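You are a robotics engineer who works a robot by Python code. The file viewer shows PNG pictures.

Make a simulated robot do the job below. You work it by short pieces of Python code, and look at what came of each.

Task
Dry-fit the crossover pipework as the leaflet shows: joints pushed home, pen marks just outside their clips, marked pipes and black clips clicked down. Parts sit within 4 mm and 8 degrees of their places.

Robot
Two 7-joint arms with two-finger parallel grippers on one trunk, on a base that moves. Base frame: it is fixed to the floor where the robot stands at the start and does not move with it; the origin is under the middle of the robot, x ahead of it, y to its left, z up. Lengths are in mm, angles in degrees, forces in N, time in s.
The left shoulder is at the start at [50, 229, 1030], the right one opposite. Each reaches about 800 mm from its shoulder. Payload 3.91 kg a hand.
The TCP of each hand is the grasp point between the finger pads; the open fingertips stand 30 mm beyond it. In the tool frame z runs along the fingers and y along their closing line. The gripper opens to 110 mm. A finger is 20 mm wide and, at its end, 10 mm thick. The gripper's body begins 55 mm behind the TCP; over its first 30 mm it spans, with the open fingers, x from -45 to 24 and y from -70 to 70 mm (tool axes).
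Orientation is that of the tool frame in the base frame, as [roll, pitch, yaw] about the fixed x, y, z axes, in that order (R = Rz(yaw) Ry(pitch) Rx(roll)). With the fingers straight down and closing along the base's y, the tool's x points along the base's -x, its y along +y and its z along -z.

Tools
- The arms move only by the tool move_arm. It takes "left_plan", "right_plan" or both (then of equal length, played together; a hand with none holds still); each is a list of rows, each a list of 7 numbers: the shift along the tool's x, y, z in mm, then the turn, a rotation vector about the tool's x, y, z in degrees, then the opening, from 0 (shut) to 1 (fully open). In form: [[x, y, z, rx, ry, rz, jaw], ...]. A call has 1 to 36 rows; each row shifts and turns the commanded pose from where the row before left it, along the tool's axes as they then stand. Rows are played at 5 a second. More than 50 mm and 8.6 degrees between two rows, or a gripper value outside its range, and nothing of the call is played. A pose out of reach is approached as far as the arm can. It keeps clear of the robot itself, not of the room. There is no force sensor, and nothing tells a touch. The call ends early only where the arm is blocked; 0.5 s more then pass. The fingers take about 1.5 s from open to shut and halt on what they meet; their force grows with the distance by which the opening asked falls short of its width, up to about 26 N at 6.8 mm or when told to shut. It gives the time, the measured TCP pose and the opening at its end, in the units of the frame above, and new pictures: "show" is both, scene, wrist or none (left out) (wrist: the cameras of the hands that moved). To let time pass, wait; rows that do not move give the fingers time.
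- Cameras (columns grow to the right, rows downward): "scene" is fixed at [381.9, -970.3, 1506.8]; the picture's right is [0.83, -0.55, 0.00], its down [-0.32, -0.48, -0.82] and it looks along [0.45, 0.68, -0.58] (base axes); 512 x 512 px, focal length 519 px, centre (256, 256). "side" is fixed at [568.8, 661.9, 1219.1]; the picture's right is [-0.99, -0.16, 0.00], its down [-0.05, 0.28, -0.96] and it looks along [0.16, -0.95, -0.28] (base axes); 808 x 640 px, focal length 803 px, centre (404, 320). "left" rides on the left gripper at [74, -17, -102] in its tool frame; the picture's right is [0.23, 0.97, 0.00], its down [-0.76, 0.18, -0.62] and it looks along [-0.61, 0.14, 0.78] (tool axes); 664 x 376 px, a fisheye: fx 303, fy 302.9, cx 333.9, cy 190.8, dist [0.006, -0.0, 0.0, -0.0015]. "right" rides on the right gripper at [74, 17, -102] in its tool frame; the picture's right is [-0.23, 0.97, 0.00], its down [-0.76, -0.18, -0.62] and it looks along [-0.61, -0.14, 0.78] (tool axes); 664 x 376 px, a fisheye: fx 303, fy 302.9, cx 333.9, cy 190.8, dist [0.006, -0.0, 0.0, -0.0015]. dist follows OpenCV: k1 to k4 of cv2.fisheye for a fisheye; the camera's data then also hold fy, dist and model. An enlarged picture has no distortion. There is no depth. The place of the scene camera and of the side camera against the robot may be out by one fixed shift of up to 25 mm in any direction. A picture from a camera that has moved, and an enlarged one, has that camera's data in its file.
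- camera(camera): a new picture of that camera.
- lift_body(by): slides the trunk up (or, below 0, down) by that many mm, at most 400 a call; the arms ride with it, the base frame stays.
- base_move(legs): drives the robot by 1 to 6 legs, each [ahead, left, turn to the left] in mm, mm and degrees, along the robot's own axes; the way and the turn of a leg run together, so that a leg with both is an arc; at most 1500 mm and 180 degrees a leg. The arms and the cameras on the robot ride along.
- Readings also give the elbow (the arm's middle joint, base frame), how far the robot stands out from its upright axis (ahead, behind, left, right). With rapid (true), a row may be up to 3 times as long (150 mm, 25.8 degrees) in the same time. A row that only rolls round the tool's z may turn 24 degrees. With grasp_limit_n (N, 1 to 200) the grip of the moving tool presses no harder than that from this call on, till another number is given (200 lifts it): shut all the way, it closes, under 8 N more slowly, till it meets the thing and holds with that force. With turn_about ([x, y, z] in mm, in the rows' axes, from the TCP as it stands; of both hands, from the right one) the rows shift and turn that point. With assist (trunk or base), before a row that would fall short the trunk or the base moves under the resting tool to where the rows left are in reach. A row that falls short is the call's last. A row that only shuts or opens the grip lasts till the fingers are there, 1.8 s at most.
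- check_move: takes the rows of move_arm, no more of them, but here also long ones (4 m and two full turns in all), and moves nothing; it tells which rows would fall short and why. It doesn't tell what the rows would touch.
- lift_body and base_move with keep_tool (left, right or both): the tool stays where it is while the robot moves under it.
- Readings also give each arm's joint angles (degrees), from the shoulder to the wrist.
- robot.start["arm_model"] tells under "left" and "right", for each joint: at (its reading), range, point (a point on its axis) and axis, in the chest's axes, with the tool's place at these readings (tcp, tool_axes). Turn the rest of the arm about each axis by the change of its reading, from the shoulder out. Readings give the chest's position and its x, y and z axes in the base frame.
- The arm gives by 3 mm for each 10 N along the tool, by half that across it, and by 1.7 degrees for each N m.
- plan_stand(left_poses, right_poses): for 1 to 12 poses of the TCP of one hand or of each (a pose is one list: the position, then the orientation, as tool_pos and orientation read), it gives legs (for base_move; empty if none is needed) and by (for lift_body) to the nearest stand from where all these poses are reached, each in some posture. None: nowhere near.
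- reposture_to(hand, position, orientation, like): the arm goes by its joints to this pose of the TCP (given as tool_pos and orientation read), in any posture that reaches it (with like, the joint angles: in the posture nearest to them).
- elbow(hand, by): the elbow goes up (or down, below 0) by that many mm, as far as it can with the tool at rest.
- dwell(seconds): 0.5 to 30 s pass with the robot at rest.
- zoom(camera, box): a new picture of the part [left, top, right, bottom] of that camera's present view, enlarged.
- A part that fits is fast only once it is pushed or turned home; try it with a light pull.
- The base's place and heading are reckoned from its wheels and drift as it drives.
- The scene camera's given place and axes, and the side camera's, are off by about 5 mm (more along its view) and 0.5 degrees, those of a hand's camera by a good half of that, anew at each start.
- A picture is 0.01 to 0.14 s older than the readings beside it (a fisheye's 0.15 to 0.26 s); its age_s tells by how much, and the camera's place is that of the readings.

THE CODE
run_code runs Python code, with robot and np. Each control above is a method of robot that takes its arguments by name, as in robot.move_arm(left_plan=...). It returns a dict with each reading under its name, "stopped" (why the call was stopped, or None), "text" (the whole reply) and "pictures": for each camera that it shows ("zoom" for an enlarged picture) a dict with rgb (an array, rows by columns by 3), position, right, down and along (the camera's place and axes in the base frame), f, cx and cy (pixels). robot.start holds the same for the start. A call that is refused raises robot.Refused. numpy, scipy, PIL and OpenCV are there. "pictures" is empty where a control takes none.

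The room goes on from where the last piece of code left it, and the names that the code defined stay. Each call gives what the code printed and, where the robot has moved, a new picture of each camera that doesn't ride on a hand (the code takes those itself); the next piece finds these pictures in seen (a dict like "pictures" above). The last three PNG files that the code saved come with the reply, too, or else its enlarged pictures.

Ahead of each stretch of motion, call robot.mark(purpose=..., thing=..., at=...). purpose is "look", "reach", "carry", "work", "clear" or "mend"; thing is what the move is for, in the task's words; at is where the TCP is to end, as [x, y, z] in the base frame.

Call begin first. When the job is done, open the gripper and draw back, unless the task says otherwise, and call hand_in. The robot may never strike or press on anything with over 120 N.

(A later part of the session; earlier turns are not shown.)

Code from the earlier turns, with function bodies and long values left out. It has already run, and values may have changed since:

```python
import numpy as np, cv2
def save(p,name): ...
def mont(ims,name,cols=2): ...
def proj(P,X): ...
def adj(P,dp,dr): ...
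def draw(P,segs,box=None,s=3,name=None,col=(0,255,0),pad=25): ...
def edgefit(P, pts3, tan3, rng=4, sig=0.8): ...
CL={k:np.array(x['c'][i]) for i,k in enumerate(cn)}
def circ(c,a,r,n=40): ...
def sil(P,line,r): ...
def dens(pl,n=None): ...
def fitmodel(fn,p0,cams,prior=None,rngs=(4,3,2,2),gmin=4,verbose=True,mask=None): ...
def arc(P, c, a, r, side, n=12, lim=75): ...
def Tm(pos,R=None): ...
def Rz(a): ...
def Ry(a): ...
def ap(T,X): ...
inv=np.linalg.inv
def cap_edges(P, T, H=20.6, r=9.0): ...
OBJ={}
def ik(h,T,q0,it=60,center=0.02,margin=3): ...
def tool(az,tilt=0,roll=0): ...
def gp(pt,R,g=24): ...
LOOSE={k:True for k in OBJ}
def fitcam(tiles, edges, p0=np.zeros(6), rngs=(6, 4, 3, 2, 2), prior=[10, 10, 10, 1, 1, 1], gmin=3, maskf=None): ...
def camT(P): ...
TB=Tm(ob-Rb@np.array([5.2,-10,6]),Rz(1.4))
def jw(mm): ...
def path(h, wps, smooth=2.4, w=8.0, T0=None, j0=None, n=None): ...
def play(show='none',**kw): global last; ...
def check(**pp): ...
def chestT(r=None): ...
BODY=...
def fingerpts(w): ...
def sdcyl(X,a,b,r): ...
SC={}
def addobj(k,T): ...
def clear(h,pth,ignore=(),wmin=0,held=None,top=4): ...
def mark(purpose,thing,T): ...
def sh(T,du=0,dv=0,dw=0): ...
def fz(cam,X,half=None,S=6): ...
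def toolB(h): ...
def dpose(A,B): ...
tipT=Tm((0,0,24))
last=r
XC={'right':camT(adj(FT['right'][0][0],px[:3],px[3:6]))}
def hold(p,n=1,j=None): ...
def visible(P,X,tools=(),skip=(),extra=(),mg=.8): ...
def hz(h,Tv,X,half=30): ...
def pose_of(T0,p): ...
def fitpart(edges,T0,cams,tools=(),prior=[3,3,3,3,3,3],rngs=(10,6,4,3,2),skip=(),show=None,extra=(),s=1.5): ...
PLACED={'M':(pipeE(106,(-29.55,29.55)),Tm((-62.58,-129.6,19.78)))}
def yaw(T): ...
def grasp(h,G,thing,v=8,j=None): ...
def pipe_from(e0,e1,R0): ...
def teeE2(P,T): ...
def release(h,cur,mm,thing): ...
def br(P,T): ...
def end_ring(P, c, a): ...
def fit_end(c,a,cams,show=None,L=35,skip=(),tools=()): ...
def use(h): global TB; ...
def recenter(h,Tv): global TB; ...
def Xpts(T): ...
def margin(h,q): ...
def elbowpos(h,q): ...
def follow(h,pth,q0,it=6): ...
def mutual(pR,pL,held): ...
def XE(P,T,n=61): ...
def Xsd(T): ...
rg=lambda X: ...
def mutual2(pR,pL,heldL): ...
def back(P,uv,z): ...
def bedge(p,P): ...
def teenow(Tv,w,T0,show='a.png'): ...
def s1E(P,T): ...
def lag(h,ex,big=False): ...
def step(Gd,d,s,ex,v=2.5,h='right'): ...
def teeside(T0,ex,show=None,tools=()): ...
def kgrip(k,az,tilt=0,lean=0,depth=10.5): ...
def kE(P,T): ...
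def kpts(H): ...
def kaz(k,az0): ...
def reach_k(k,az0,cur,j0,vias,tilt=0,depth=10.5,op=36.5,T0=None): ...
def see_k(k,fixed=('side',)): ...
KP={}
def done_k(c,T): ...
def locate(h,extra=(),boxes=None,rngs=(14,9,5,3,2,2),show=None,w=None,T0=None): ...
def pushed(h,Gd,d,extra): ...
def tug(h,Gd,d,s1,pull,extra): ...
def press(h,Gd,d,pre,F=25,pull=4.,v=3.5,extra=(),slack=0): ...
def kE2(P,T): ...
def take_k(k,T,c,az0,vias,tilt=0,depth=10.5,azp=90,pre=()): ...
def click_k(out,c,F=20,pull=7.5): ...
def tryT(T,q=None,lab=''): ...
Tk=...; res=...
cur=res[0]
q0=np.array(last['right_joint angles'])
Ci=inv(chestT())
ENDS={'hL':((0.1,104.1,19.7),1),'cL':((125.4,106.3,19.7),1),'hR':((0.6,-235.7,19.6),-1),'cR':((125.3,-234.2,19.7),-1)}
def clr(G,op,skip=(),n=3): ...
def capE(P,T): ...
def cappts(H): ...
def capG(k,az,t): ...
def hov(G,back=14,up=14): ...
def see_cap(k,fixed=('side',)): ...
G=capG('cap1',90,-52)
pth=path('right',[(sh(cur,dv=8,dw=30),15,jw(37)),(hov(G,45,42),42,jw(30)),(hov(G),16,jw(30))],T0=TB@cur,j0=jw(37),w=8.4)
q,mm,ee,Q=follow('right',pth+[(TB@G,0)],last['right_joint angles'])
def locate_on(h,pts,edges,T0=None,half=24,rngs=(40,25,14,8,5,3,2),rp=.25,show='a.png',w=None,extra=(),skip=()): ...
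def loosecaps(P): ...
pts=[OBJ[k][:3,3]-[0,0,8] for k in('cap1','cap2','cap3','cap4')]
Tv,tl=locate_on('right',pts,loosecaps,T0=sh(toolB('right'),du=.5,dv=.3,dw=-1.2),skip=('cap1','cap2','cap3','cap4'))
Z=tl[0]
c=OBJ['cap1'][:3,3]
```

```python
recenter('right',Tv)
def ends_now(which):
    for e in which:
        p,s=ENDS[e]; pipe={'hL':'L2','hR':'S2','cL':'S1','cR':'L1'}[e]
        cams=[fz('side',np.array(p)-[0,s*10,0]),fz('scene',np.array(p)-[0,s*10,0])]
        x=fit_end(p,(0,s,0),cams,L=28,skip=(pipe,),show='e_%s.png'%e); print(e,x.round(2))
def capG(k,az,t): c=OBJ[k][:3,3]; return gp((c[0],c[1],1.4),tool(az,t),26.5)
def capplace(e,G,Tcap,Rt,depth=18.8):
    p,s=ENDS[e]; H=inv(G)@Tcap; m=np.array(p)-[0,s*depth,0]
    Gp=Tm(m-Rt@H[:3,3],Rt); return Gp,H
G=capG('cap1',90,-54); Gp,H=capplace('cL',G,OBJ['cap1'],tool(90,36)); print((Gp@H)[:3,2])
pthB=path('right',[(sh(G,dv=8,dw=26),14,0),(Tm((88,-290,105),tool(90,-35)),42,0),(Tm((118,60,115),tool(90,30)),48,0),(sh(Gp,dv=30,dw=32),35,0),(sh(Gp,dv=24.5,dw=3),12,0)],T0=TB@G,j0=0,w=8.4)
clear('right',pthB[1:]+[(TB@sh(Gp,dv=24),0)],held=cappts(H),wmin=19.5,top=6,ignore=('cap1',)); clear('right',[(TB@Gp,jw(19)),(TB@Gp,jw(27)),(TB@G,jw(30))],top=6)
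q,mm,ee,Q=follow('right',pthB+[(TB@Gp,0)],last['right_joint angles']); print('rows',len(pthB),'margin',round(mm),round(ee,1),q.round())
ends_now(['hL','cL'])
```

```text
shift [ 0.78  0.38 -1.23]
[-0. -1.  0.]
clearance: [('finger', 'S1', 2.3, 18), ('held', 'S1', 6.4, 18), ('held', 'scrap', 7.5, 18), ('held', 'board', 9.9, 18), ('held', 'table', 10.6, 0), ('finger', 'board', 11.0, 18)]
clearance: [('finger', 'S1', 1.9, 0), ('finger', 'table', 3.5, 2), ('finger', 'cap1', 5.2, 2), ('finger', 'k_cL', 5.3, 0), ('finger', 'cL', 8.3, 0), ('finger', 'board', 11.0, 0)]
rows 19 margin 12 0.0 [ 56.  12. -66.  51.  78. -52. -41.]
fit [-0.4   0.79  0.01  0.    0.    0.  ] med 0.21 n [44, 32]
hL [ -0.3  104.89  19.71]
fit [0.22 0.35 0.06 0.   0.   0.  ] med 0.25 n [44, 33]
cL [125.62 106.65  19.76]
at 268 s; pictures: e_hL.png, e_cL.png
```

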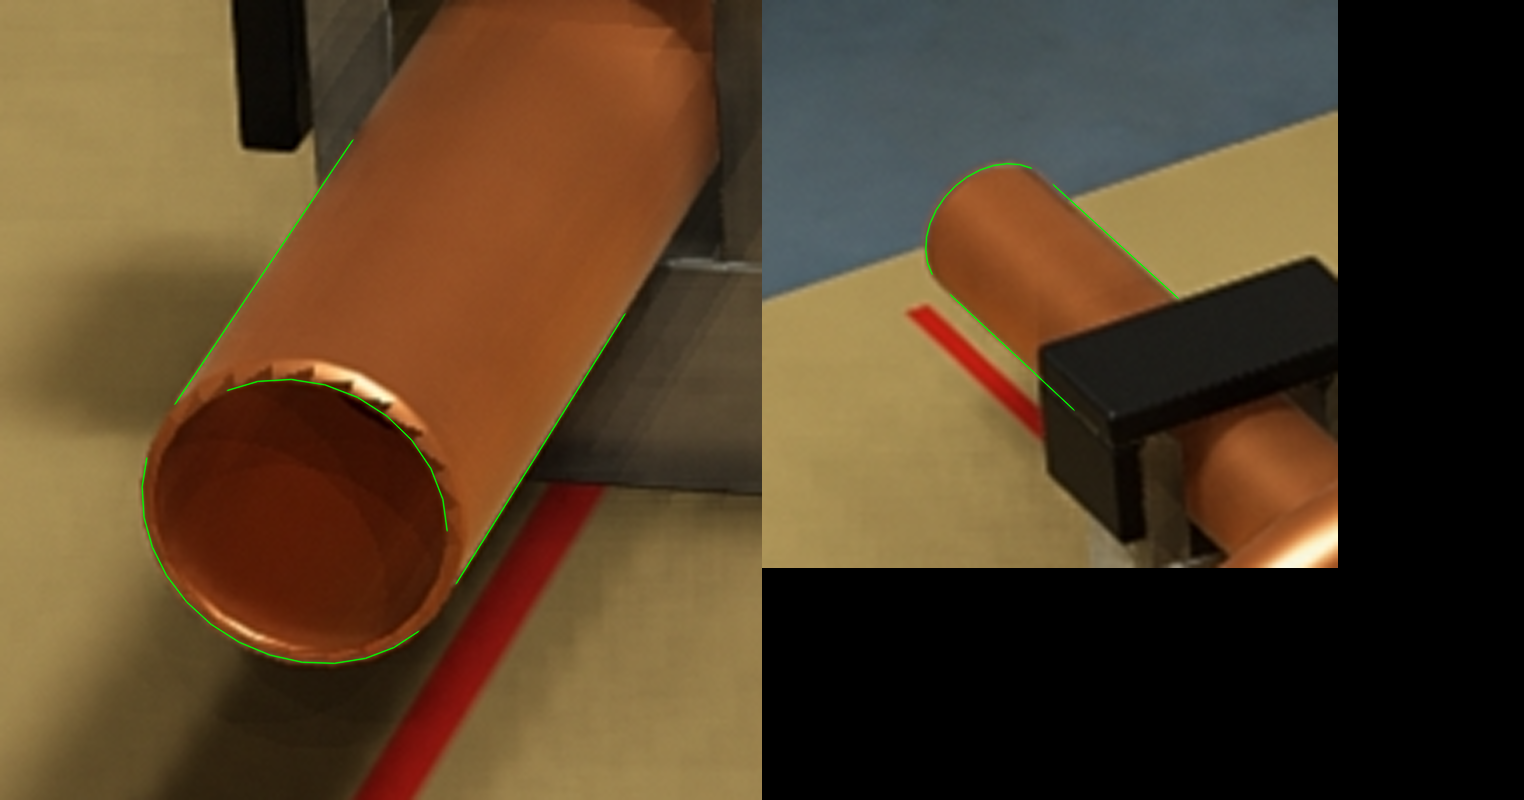

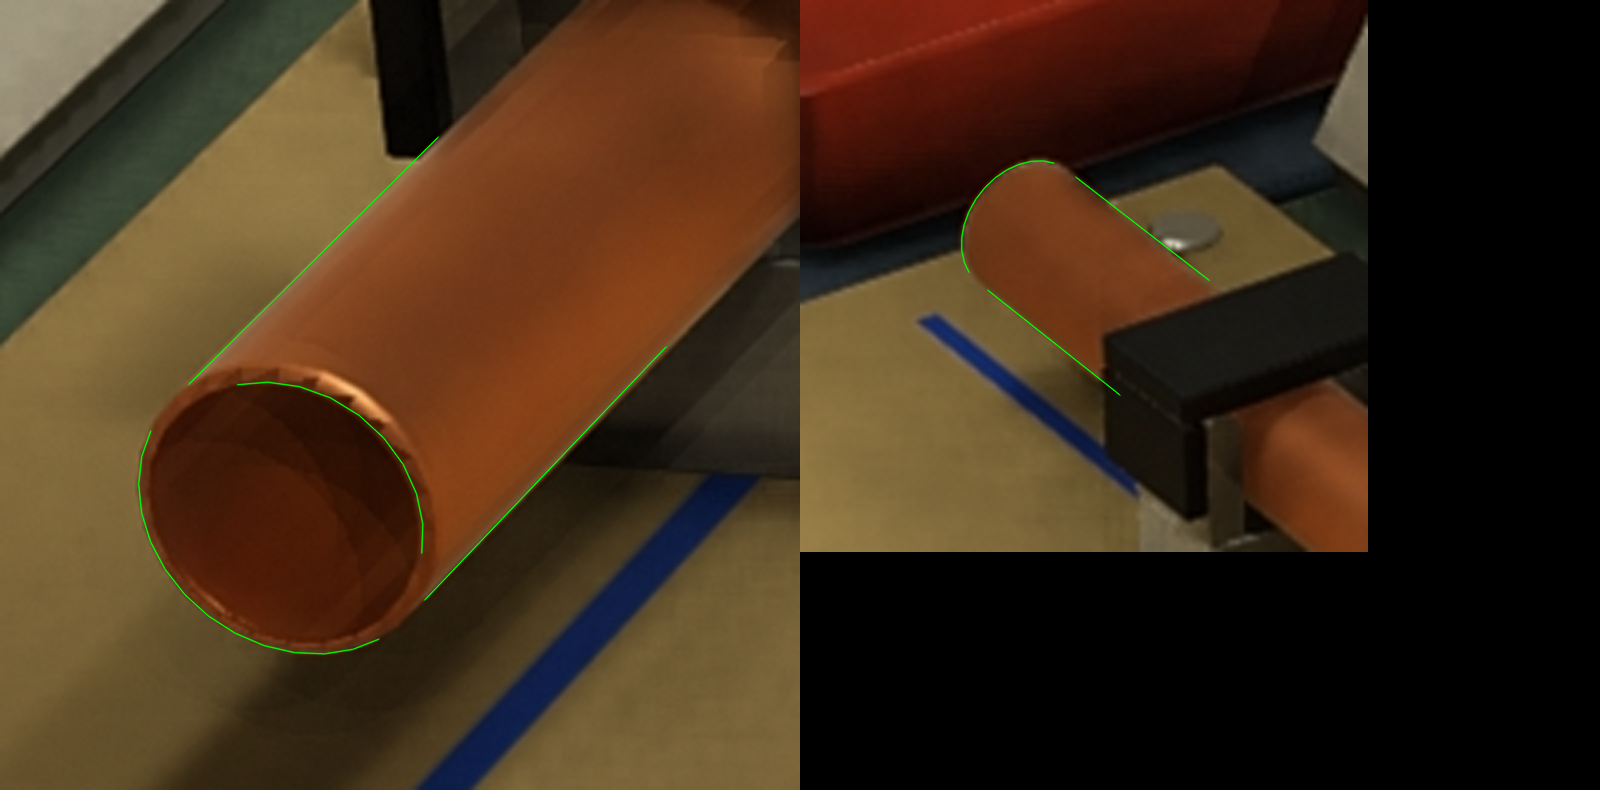

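```python
ENDS['hL']=((-0.3,104.9,19.7),1); ENDS['cL']=((125.6,106.65,19.75),1)
def take_cap(k,e,az,t,Rt,vias):
    p,s=ENDS[e]; G=capG(k,az,t); Gp,H=capplace(e,G,OBJ[k],Rt)
    w=grasp('right',G,'cap',v=7)
    if not 17<w<21: print('bad grip',w); return None
    del SC[k]; LOOSE[k]=False
    pth=path('right',vias(G,Gp)+[(sh(Gp,dv=s*26,dw=32),35,0),(sh(Gp,dv=s*24,dw=1.5),12,0)],w=8.4)
    clear('right',pth[2:],held=cappts(H),wmin=19.5,top=5); q,mm,ee,Q=follow('right',pth,last['right_joint angles']); print('rows',len(pth),'margin',round(mm),round(ee,1))
    if ee>1: return None
    mark('carry','cap',Gp); r=play(right=hold(pth,2)); return H
def see_held_cap(H,e,fixed=('side',)):
    p,s=ENDS[e]; T0=toolB('right')@H; ex=[lambda X:np.linalg.norm(X-ap(T0,(0,0,-10)),axis=1)-17]
    Tv,tl=locate('right',extra=ex,rngs=(24,16,9,5,3,2,2),show='b.png'); T0=Tv@H
    cams=[hz('right',Tv,ap(T0,(0,0,-3)),30)]+[fz(c,ap(T0,(0,0,-5))) for c in fixed]
    Tk=fitpart(capE,T0,cams,[('right',Tv,19)],prior=[1,2,2,3,.01,1],rngs=(14,8,5,3,2),show='a.png'); print('cap mouth',Tk[:3,3].round(2),'axis',Tk[:3,2].round(3),'pipe end',p)
    return Tv,Tk
H=take_cap('cap1','cL',90,-54,tool(90,36),lambda G,Gp:[(sh(G,dv=8,dw=26),14,0),(Tm((88,-290,105),tool(90,-35)),42,0),(Tm((118,60,115),tool(90,30)),48,0)])
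if H is not None: Tv,Tk=see_held_cap(H,'cL',('side','scene'))
```

```text
right t 269.6 tip(board) [  81.4 -360.9    2.1] meas-cmd [ 2.7 -0.3 -0.7] [ 0.09  0.24 -0.02] w 19.2 q [76.8, 33.9, -126.9, 77.9, 72.6, -97.1, -12.4] chest [377.8, -235.6, 1246.8]
clearance: [('finger', 'S1', 2.4, 16), ('held', 'S1', 6.5, 16), ('held', 'scrap', 7.3, 16), ('held', 'board', 11.4, 16), ('finger', 'board', 12.5, 16)]
rows 19 margin 12 0.0
right t 273.9 tip(board) [127.5 118.2  22.5] meas-cmd [ 2.   1.  -0.7] [-0.31  0.24  0.08] w 19.2 q [65.8, 7.8, -85.6, 42.9, 97.5, -44.3, -43.5] chest [378.0, -236.3, 1245.0]
cam fit [ 0.27  2.15 -1.03 -0.01  0.24  0.44] med 0.21 n 73 sd [0.05 0.04 0.07 0.04 0.02 0.02]
visual - commanded (array([-0.99,  2.25, -1.11]), array([-0.01,  0.24,  0.44]))
fit [ 0.17 -1.02 -0.59 -0.12 -0.   -0.59] med 0.27 n [28, 35, 7]
cap mouth [124.81 113.09  19.55] axis [-0. -1.  0.] pipe end (125.6, 106.65, 19.75)
at 274 s; pictures: scene, side, b.png, a.png
```

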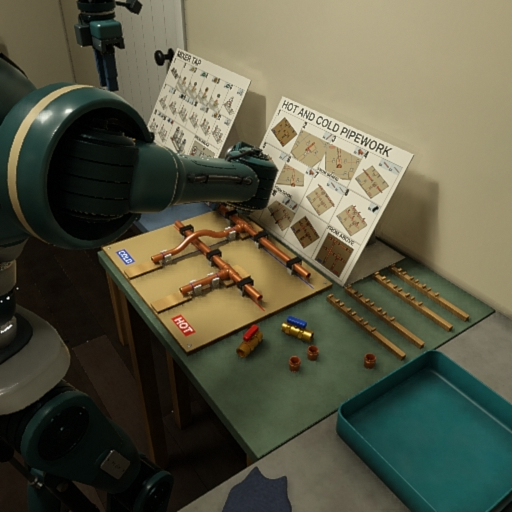

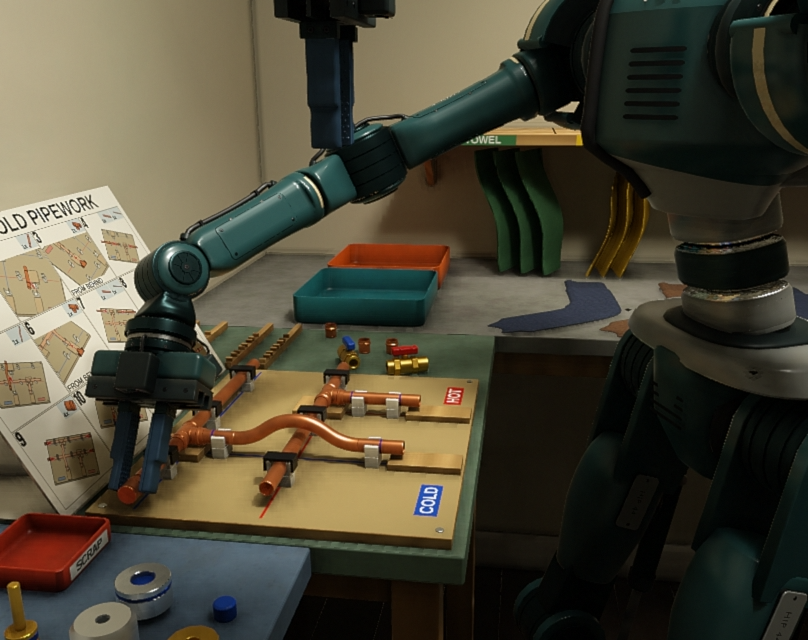

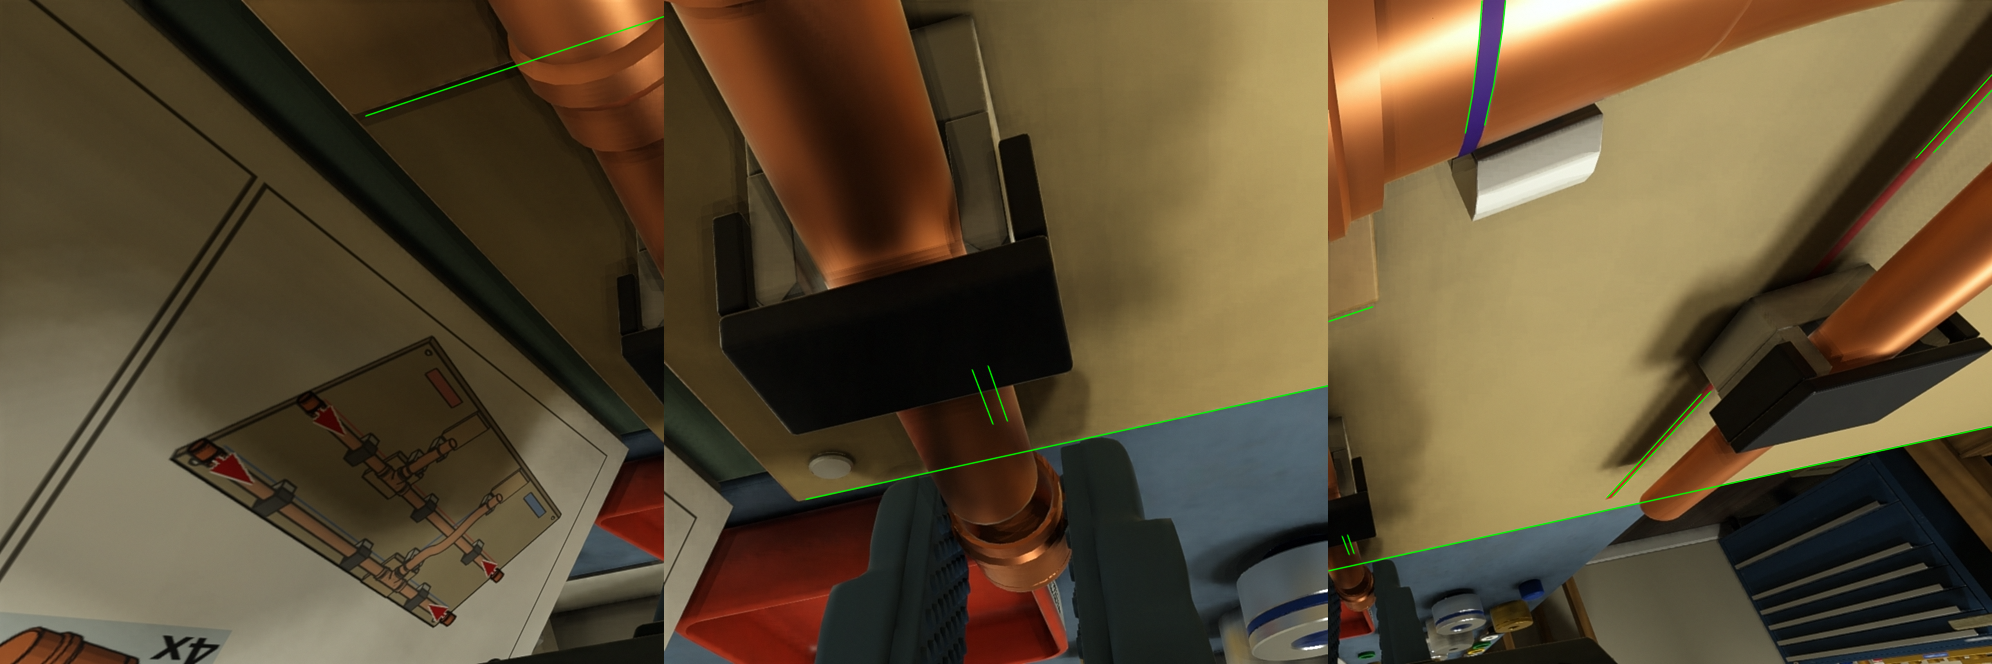

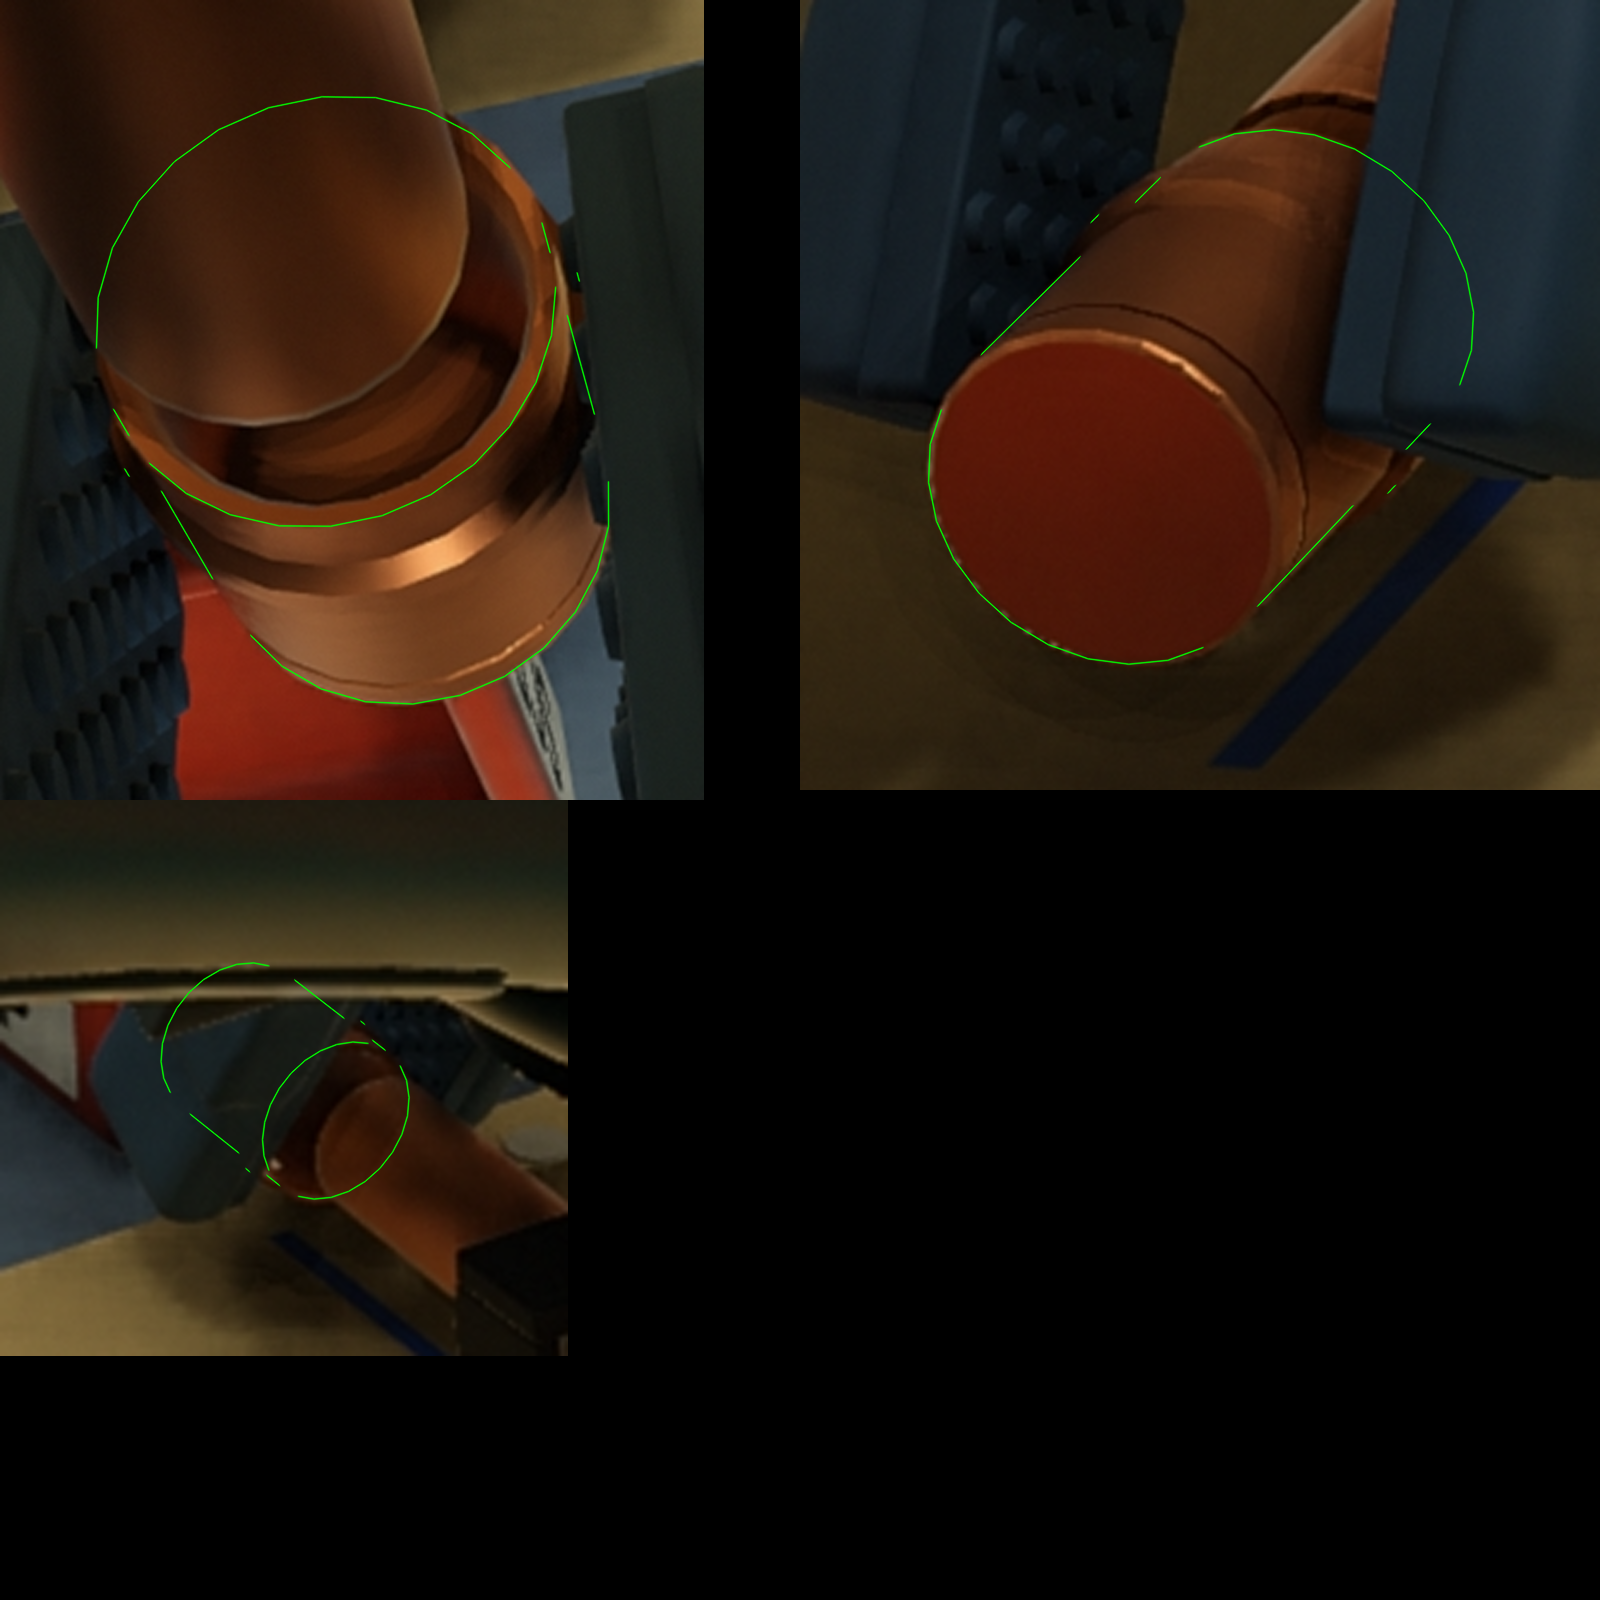

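```python
for c in KP:
    Z=[fz('side',KP[c][:3,3])]
    T=Tm((CL[c][0],CL[c][1],31.7),Rz(0)); KP[c]=T
    PLACED['k_'+c]=(lambda P,T:kE(P,T)[:2]+kE(P,T)[3:],T)
def rel_cap(Tv,Tk,e):
    p,s=ENDS[e]; Z=hz('right',Tv,ap(Tk,(0,0,2)),32); tools=[('right',Tv,19)]; pipe={'hL':'L2','hR':'S2','cL':'S1','cR':'L1'}[e]
    a=np.array([0,s,0.]); f=lambda P,T: end_ring(P,T[:3,3],a)[:1]+sil(P,np.linspace(T[:3,3]-a*2,T[:3,3]-a*16,8),7.5)
    Te=fitpart(f,Tm(p),[Z],tools,skip=(pipe,),prior=[2,.05,2,.01,.01,.01],rngs=(16,10,6,3,2))
    Tc=fitpart(capE,Tk,[Z],tools,prior=[2,2,2,.01,.01,.01],rngs=(16,10,6,3,2))
    print('hand camera only: pipe end',Te[:3,3].round(2),'cap mouth',Tc[:3,3].round(2))
    save({'rgb':draw(Z,f(Z,Te)+capE(Z,Tc),[0,0,664,664],1.3)},'c.png'); return Te,Tc
Tv,Tk=see_held_cap(H,'cL',('side',)); Te,Tc=rel_cap(Tv,Tk,'cL')
```

```text
cam fit [ 0.31  2.07 -1.01  0.    0.27  0.34] med 0.25 n 149 sd [0.04 0.04 0.05 0.04 0.02 0.01]
visual - commanded (array([-0.76,  2.17, -1.09]), array([0.  , 0.27, 0.34]))
fit [ 0.15 -1.   -0.62 -0.41  0.    0.09] med 0.34 n [28, 35]
cap mouth [125.01 113.02  19.55] axis [ 0.01 -1.    0.01] pipe end (125.6, 106.65, 19.75)
fit [ 0.26 -0.01 -0.16  0.    0.    0.  ] med 0.48 n [30]
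fit [-0.11 -1.09  0.5   0.   -0.   -0.  ] med 0.3 n [28]
hand camera only: pipe end [125.86 106.64  19.59] cap mouth [124.89 111.93  20.05]
at 274 s; pictures: b.png, a.png, c.png
```

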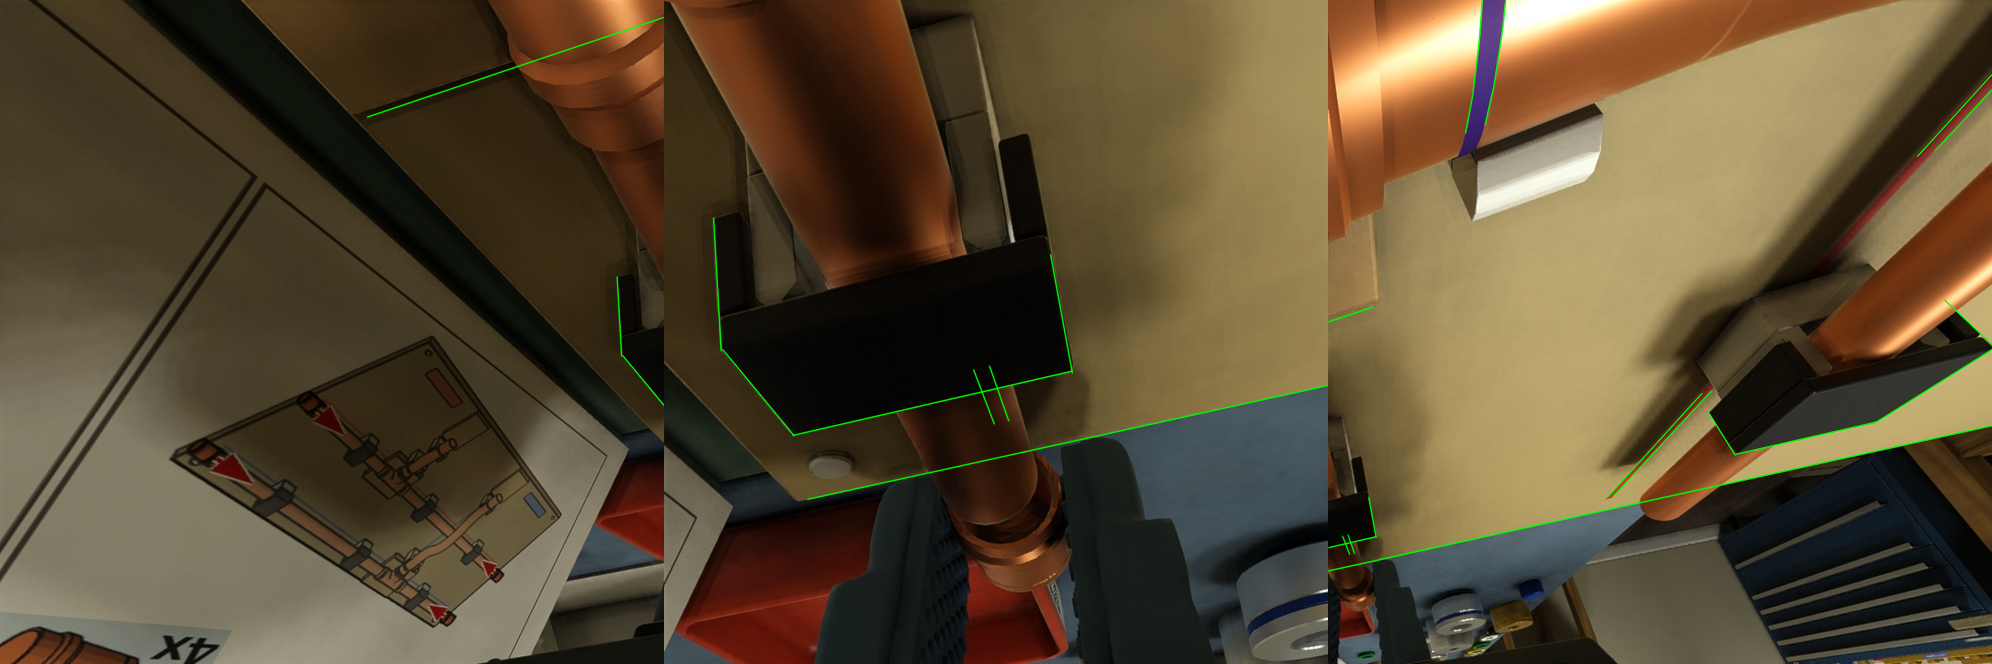

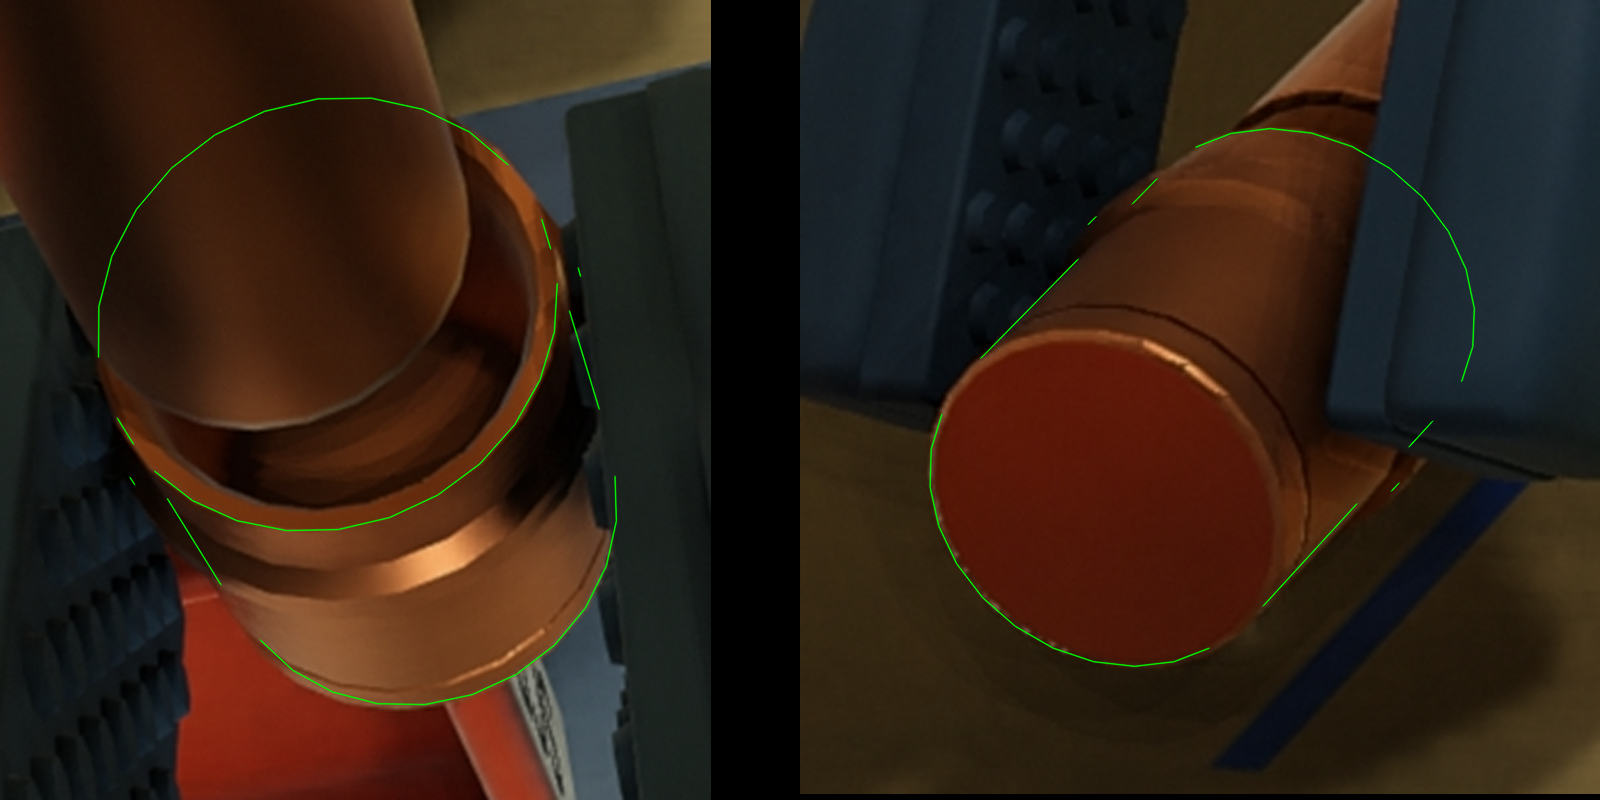

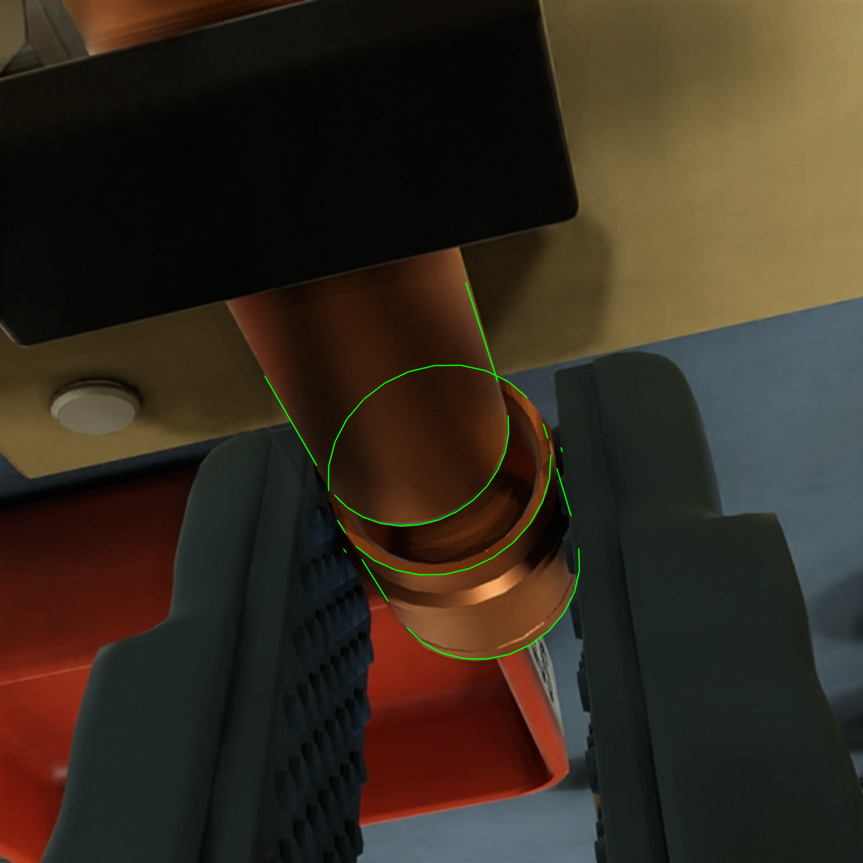

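```python
def push_cap(e,Tv,Tk,m0,target,F=18,slack=1.2):
    p,s=ENDS[e]; recenter('right',Tv)
    Gp=sh(toolB('right'),*(np.array(target)-[0,s*18.8,0]-m0))
    gap=s*(m0[1]-target[1])
    ex=[lambda X:sdcyl(X,np.array(p)-[0,s*22,0],np.array(p)+[0,s*6,0],12)]
    mark('work','cap',Gp)
    res=press('right',Gp,(0,-s,0),[(sh(Gp,dv=s*(18.8+gap-1.5)),1.6),(sh(Gp,dv=s*15),2.5)],F=F,pull=0,v=4,extra=ex,slack=slack)
    T2=res[1] if res else locate('right',extra=ex,rngs=(36,24,14,8,4,3,2),T0=Gp)[0]
    T0=T2@inv(Tv)@Tk
    cams=[hz('right',T2,ap(T0,(0,0,-5)),30),fz('side',ap(T0,(0,0,-10)))]
    T=fitpart(capE,T0,cams,[('right',T2,19)],prior=[1,1,2,3,.01,1],rngs=(14,8,5,3,2),show='a.png',extra=[lambda X:sdcyl(X,np.array(p)-[0,s*60,0],np.array(p)-[0,s*21,0],7.5)]); print('cap mouth',T[:3,3].round(2),'axis',T[:3,2].round(3),'on by',round(s*(target[1]-T[1,3]),2))
    return res,T
res,Tcap=push_cap('cL',Tv,Tk,np.array([124.9,113.0,19.62]),(125.72,106.65,19.72))
```

```text
shift [-0.76  2.17 -1.09]
right t 276.8 tip(board) [126.4  93.2  24.1] meas-cmd [0.9 3.7 0.5] [0.49 0.25 0.18] w 19.2 q [65.0, 14.5, -85.5, 51.7, 96.1, -43.3, -41.2] chest [378.7, -234.5, 1245.3]
cam fit [ 0.88 -1.97 -0.08  0.65  0.26  0.38] med 0.28 n 209 sd [0.04 0.04 0.06 0.03 0.02 0.02]
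visual - commanded (array([-0.27,  3.86,  0.22]), array([0.65, 0.26, 0.38]))
pushed: hand is 1.18 past the expected home, aim 5.03
fit [-0.01 -0.43  0.2   0.28  0.   -0.41] med 0.36 n [25, 35]
cap mouth [125.55  86.29  21.14] axis [ 0.   -1.   -0.01] on by 20.36
at 277 s; pictures: scene, side, a.png
```

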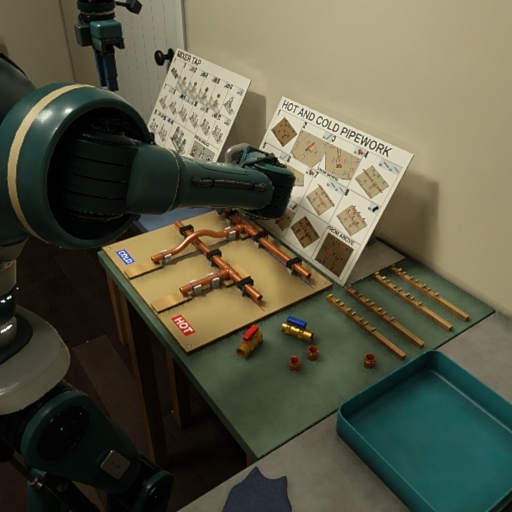

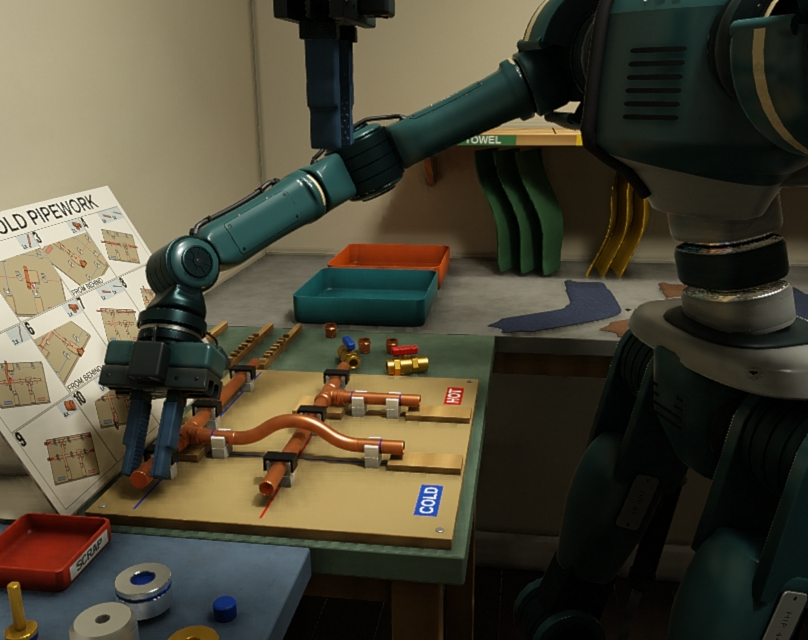

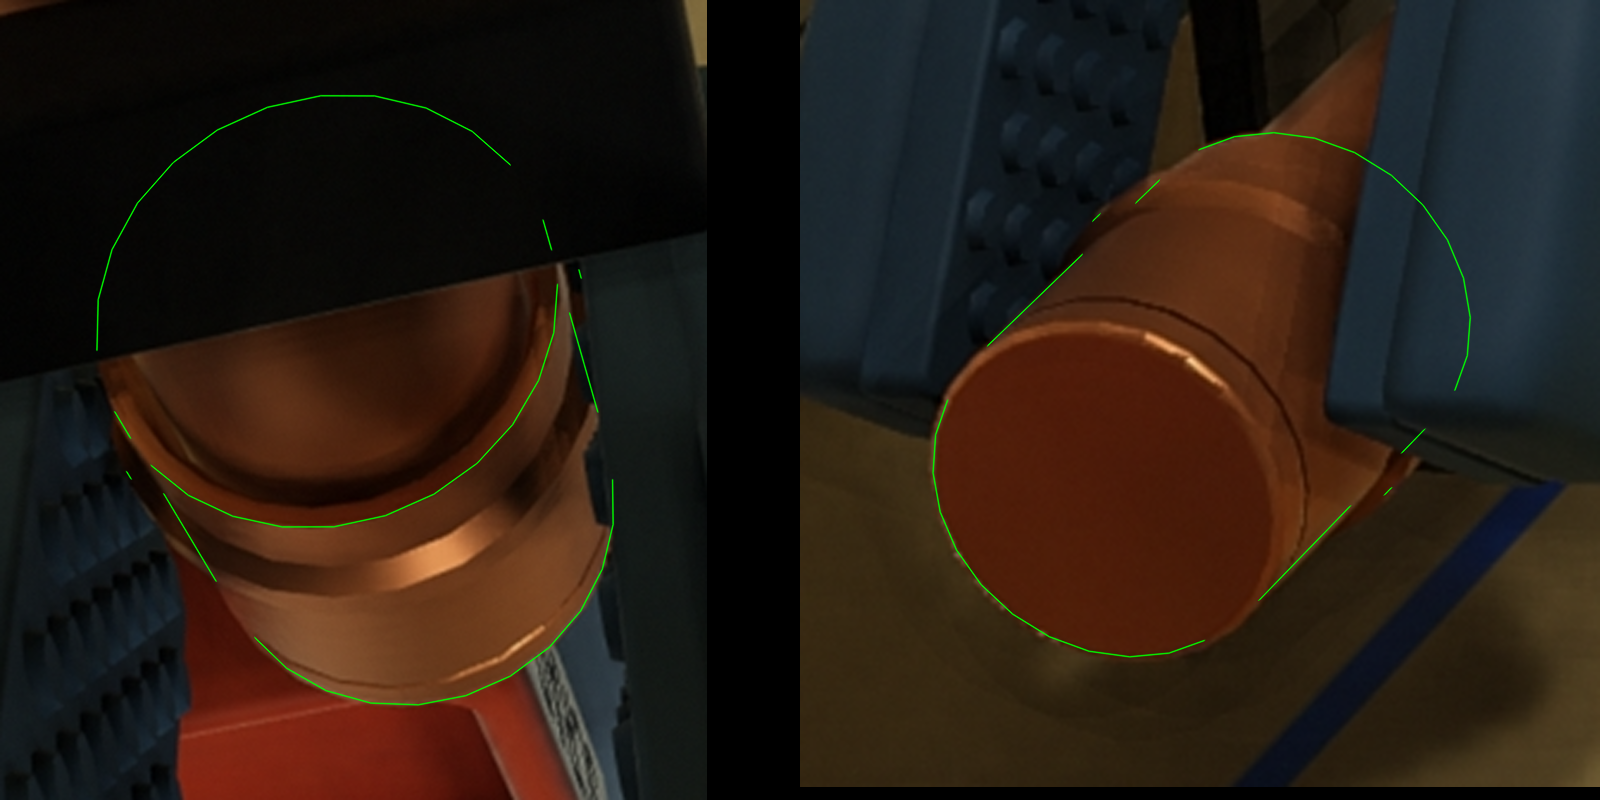

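```python
CP={}
def done_cap(e,T):
    p,s=ENDS[e]; T=Tm((T[0,3],T[1,3],19.5),T[:3,:3]); CP[e]=T; addobj('cap_'+e,T)
done_cap('cL',Tcap); cur=sh(res[0],dv=-.3)
G=capG('cap4',105,-54)
pth=path('right',[(sh(cur,dv=2,dw=32),15,jw(27)),(Tm((112,10,112),tool(92,24)),45,jw(30)),(Tm((70,-330,110),tool(103,-42)),48,jw(30)),(hov(G,30,36),42,jw(30)),(hov(G),16,jw(30))],T0=TB@cur,j0=jw(27),w=8.4)
clear('right',pth[1:]+[(TB@G,jw(30))],top=7); q,mm,ee,Q=follow('right',pth+[(TB@G,0)],last['right_joint angles']); print('rows',len(pth),'margin',round(mm),round(ee,1),q.round())
c=check(right=pth+[(TB@G,jw(30))])
def see_cap(k,others,fixed=('side',)):
    ks=[k]+list(others)
    Tv,tl=locate_on('right',[OBJ[j][:3,3]-[0,0,8] for j in ks],loosecaps,skip=tuple(ks),rngs=(60,40,25,14,8,5,3,2),rp=.12); return Tv
if 'every row is in reach' in c['text']:
    release('right',cur,27,'cap')
    mark('reach','cap',G); r=play(right=hold(pth,2))
    Tv=see_cap('cap4',('cap2','cap3'))
    ims=[]
    for cam in('side','scene'):
        Z=fz(cam,ap(CP['cL'],(0,0,-5))); ims.append(draw(Z,capE(Z,CP['cL']),s=2,pad=50))
    mont(ims,'b.png',2)
```

```text
clearance: [('finger', 'table', 3.5, 18), ('finger', 'cap_cL', 4.3, 0), ('finger', 'cap4', 5.2, 18), ('finger', 'S1', 6.2, 0), ('body', 'vblue', 6.5, 18), ('finger', 'k_cL', 14.5, 0), ('body', 'cap2', 15.7, 18)]
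rows 19 margin 8 0.0 [  59.   59. -104.   96.   38. -100.  -27.]
20 rows: every row is in reach
right t 277.7 tip(board) [128.2  92.2  20.4] meas-cmd [ 2.6 -0.6 -1.9] [-0.2  -0.01  0.1 ] w 27.0 q [65.1, 13.9, -85.7, 50.7, 95.8, -43.7, -41.2] chest [377.9, -236.3, 1244.6]
right t 281.9 tip(board) [  74.4 -452.5   24.9] meas-cmd [ 2.7 -0.4 -0.2] [ 0.06  0.14 -0.06] w 29.9 q [78.2, 55.4, -126.9, 99.4, 49.1, -96.1, -19.7] chest [379.3, -235.9, 1247.1]
cam fit [ 1.47  7.9   1.3  -3.1   0.74  0.02] med 0.5 n 48 sd [0.39 0.4  0.23 0.12 0.13 0.13]
visual - commanded (array([-0.2 ,  0.8 ,  4.09]), array([-3.1 ,  0.74,  0.02]))
at 282 s; pictures: scene, side, a.png, b.png
```

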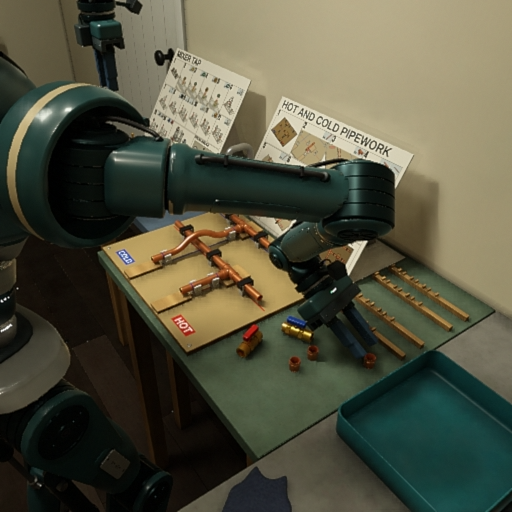

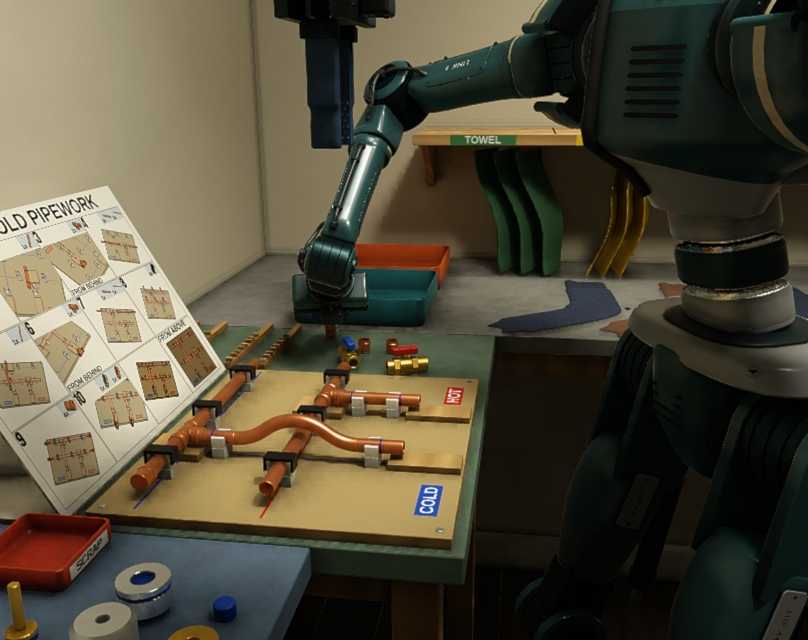

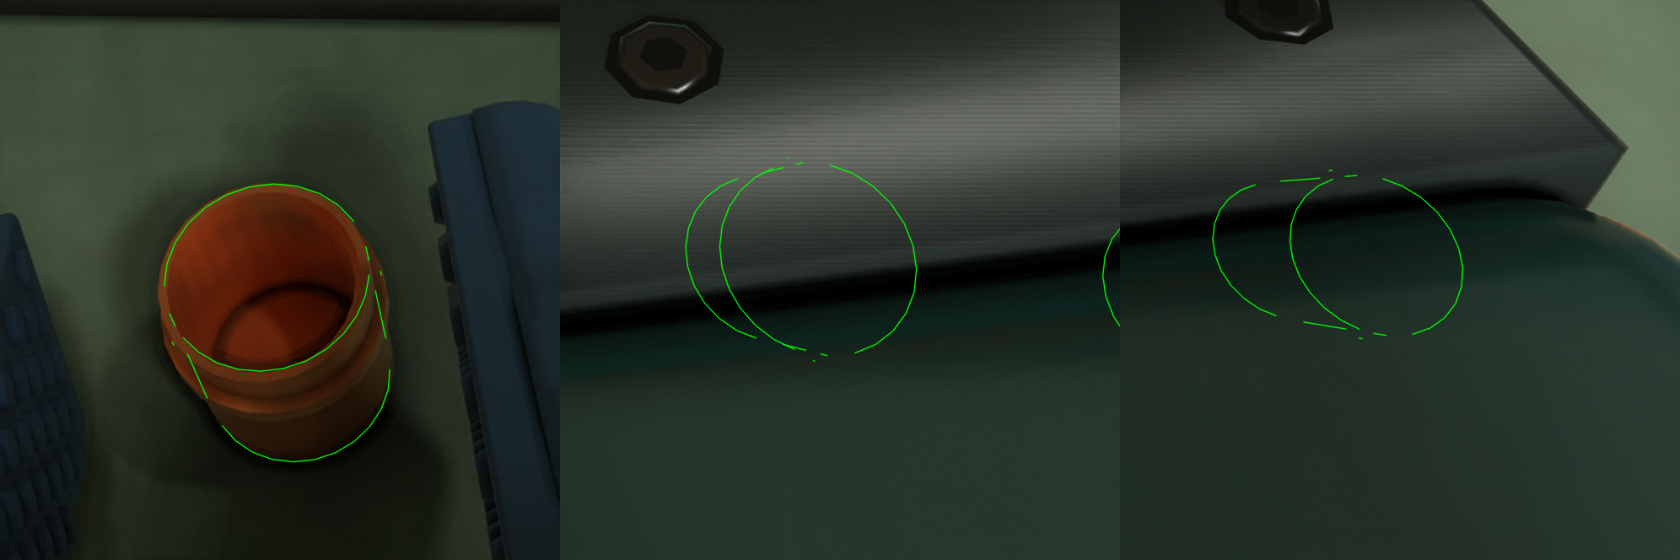

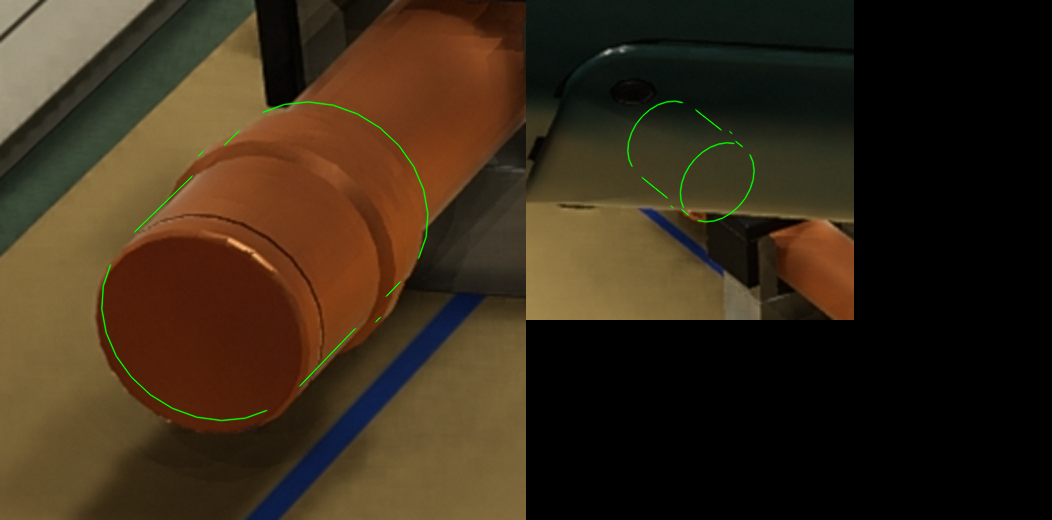

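```python
def capE3(P,T):
    a=T[:3,2]; c=T[:3,3]; E=capE(P,T)
    if (P['position']-c)@a>0: E+=[arc(P,c,a,8.25,1,n=12,lim=75)]
    return E
def rel_fit(k,edges,T0,prior=[3,3,1.2,.01,.01,.01],X=None,half=26):
    Tc=toolB('right'); Z=hz('right',Tc,ap(T0,(0,0,-8)) if X is None else X,half); best=None
    for d in[(0,0,0),(1,0,0),(-1,0,0),(0,1,0),(0,-1,0),(1,1,0),(-1,-1,0),(1,-1,0),(-1,1,0)]:
        T1=sh(T0,*d); vis={}
        def mk(P,X):
            if 0 not in vis: vis[0]=visible(P,X,[('right',Tc,last['right_grip_width'])],skip=(k,))
            return vis[0]
        p=fitmodel(lambda p,P:edges(P,pose_of(T0,p)),np.r_[inv(T0)[:3,:3]@np.array(d,float)*0+d,0,0,0],[Z],prior=prior,rngs=(16,10,6,3,2),mask=mk,gmin=3,verbose=False); T=pose_of(T0,p)
        dd=[dens(e) for e in edges(Z,T)]; Xs=np.concatenate([a for a,b in dd]); Ts=np.concatenate([b for a,b in dd]); m,n,g=edgefit(Z,Xs,Ts,rng=2)
        res=np.abs(((proj(Z,Xs)-m)*n).sum(1)); sc=(np.minimum(g,12)*(res<1.2)*vis[0]).sum()
        if best is None or sc>best[0]: best=(sc,T)
    T=best[1]; print('relative fit',(T[:3,3]-T0[:3,3]).round(2),'score',round(best[0])); save({'rgb':draw(Z,edges(Z,T),[0,0,664,664],1.3)},'a.png'); return T
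T=rel_fit('cap4',capE3,OBJ['cap4'])
```

```text
relative fit [  2.38  -2.43 -10.79] score 340
at 282 s; pictures: a.png
```

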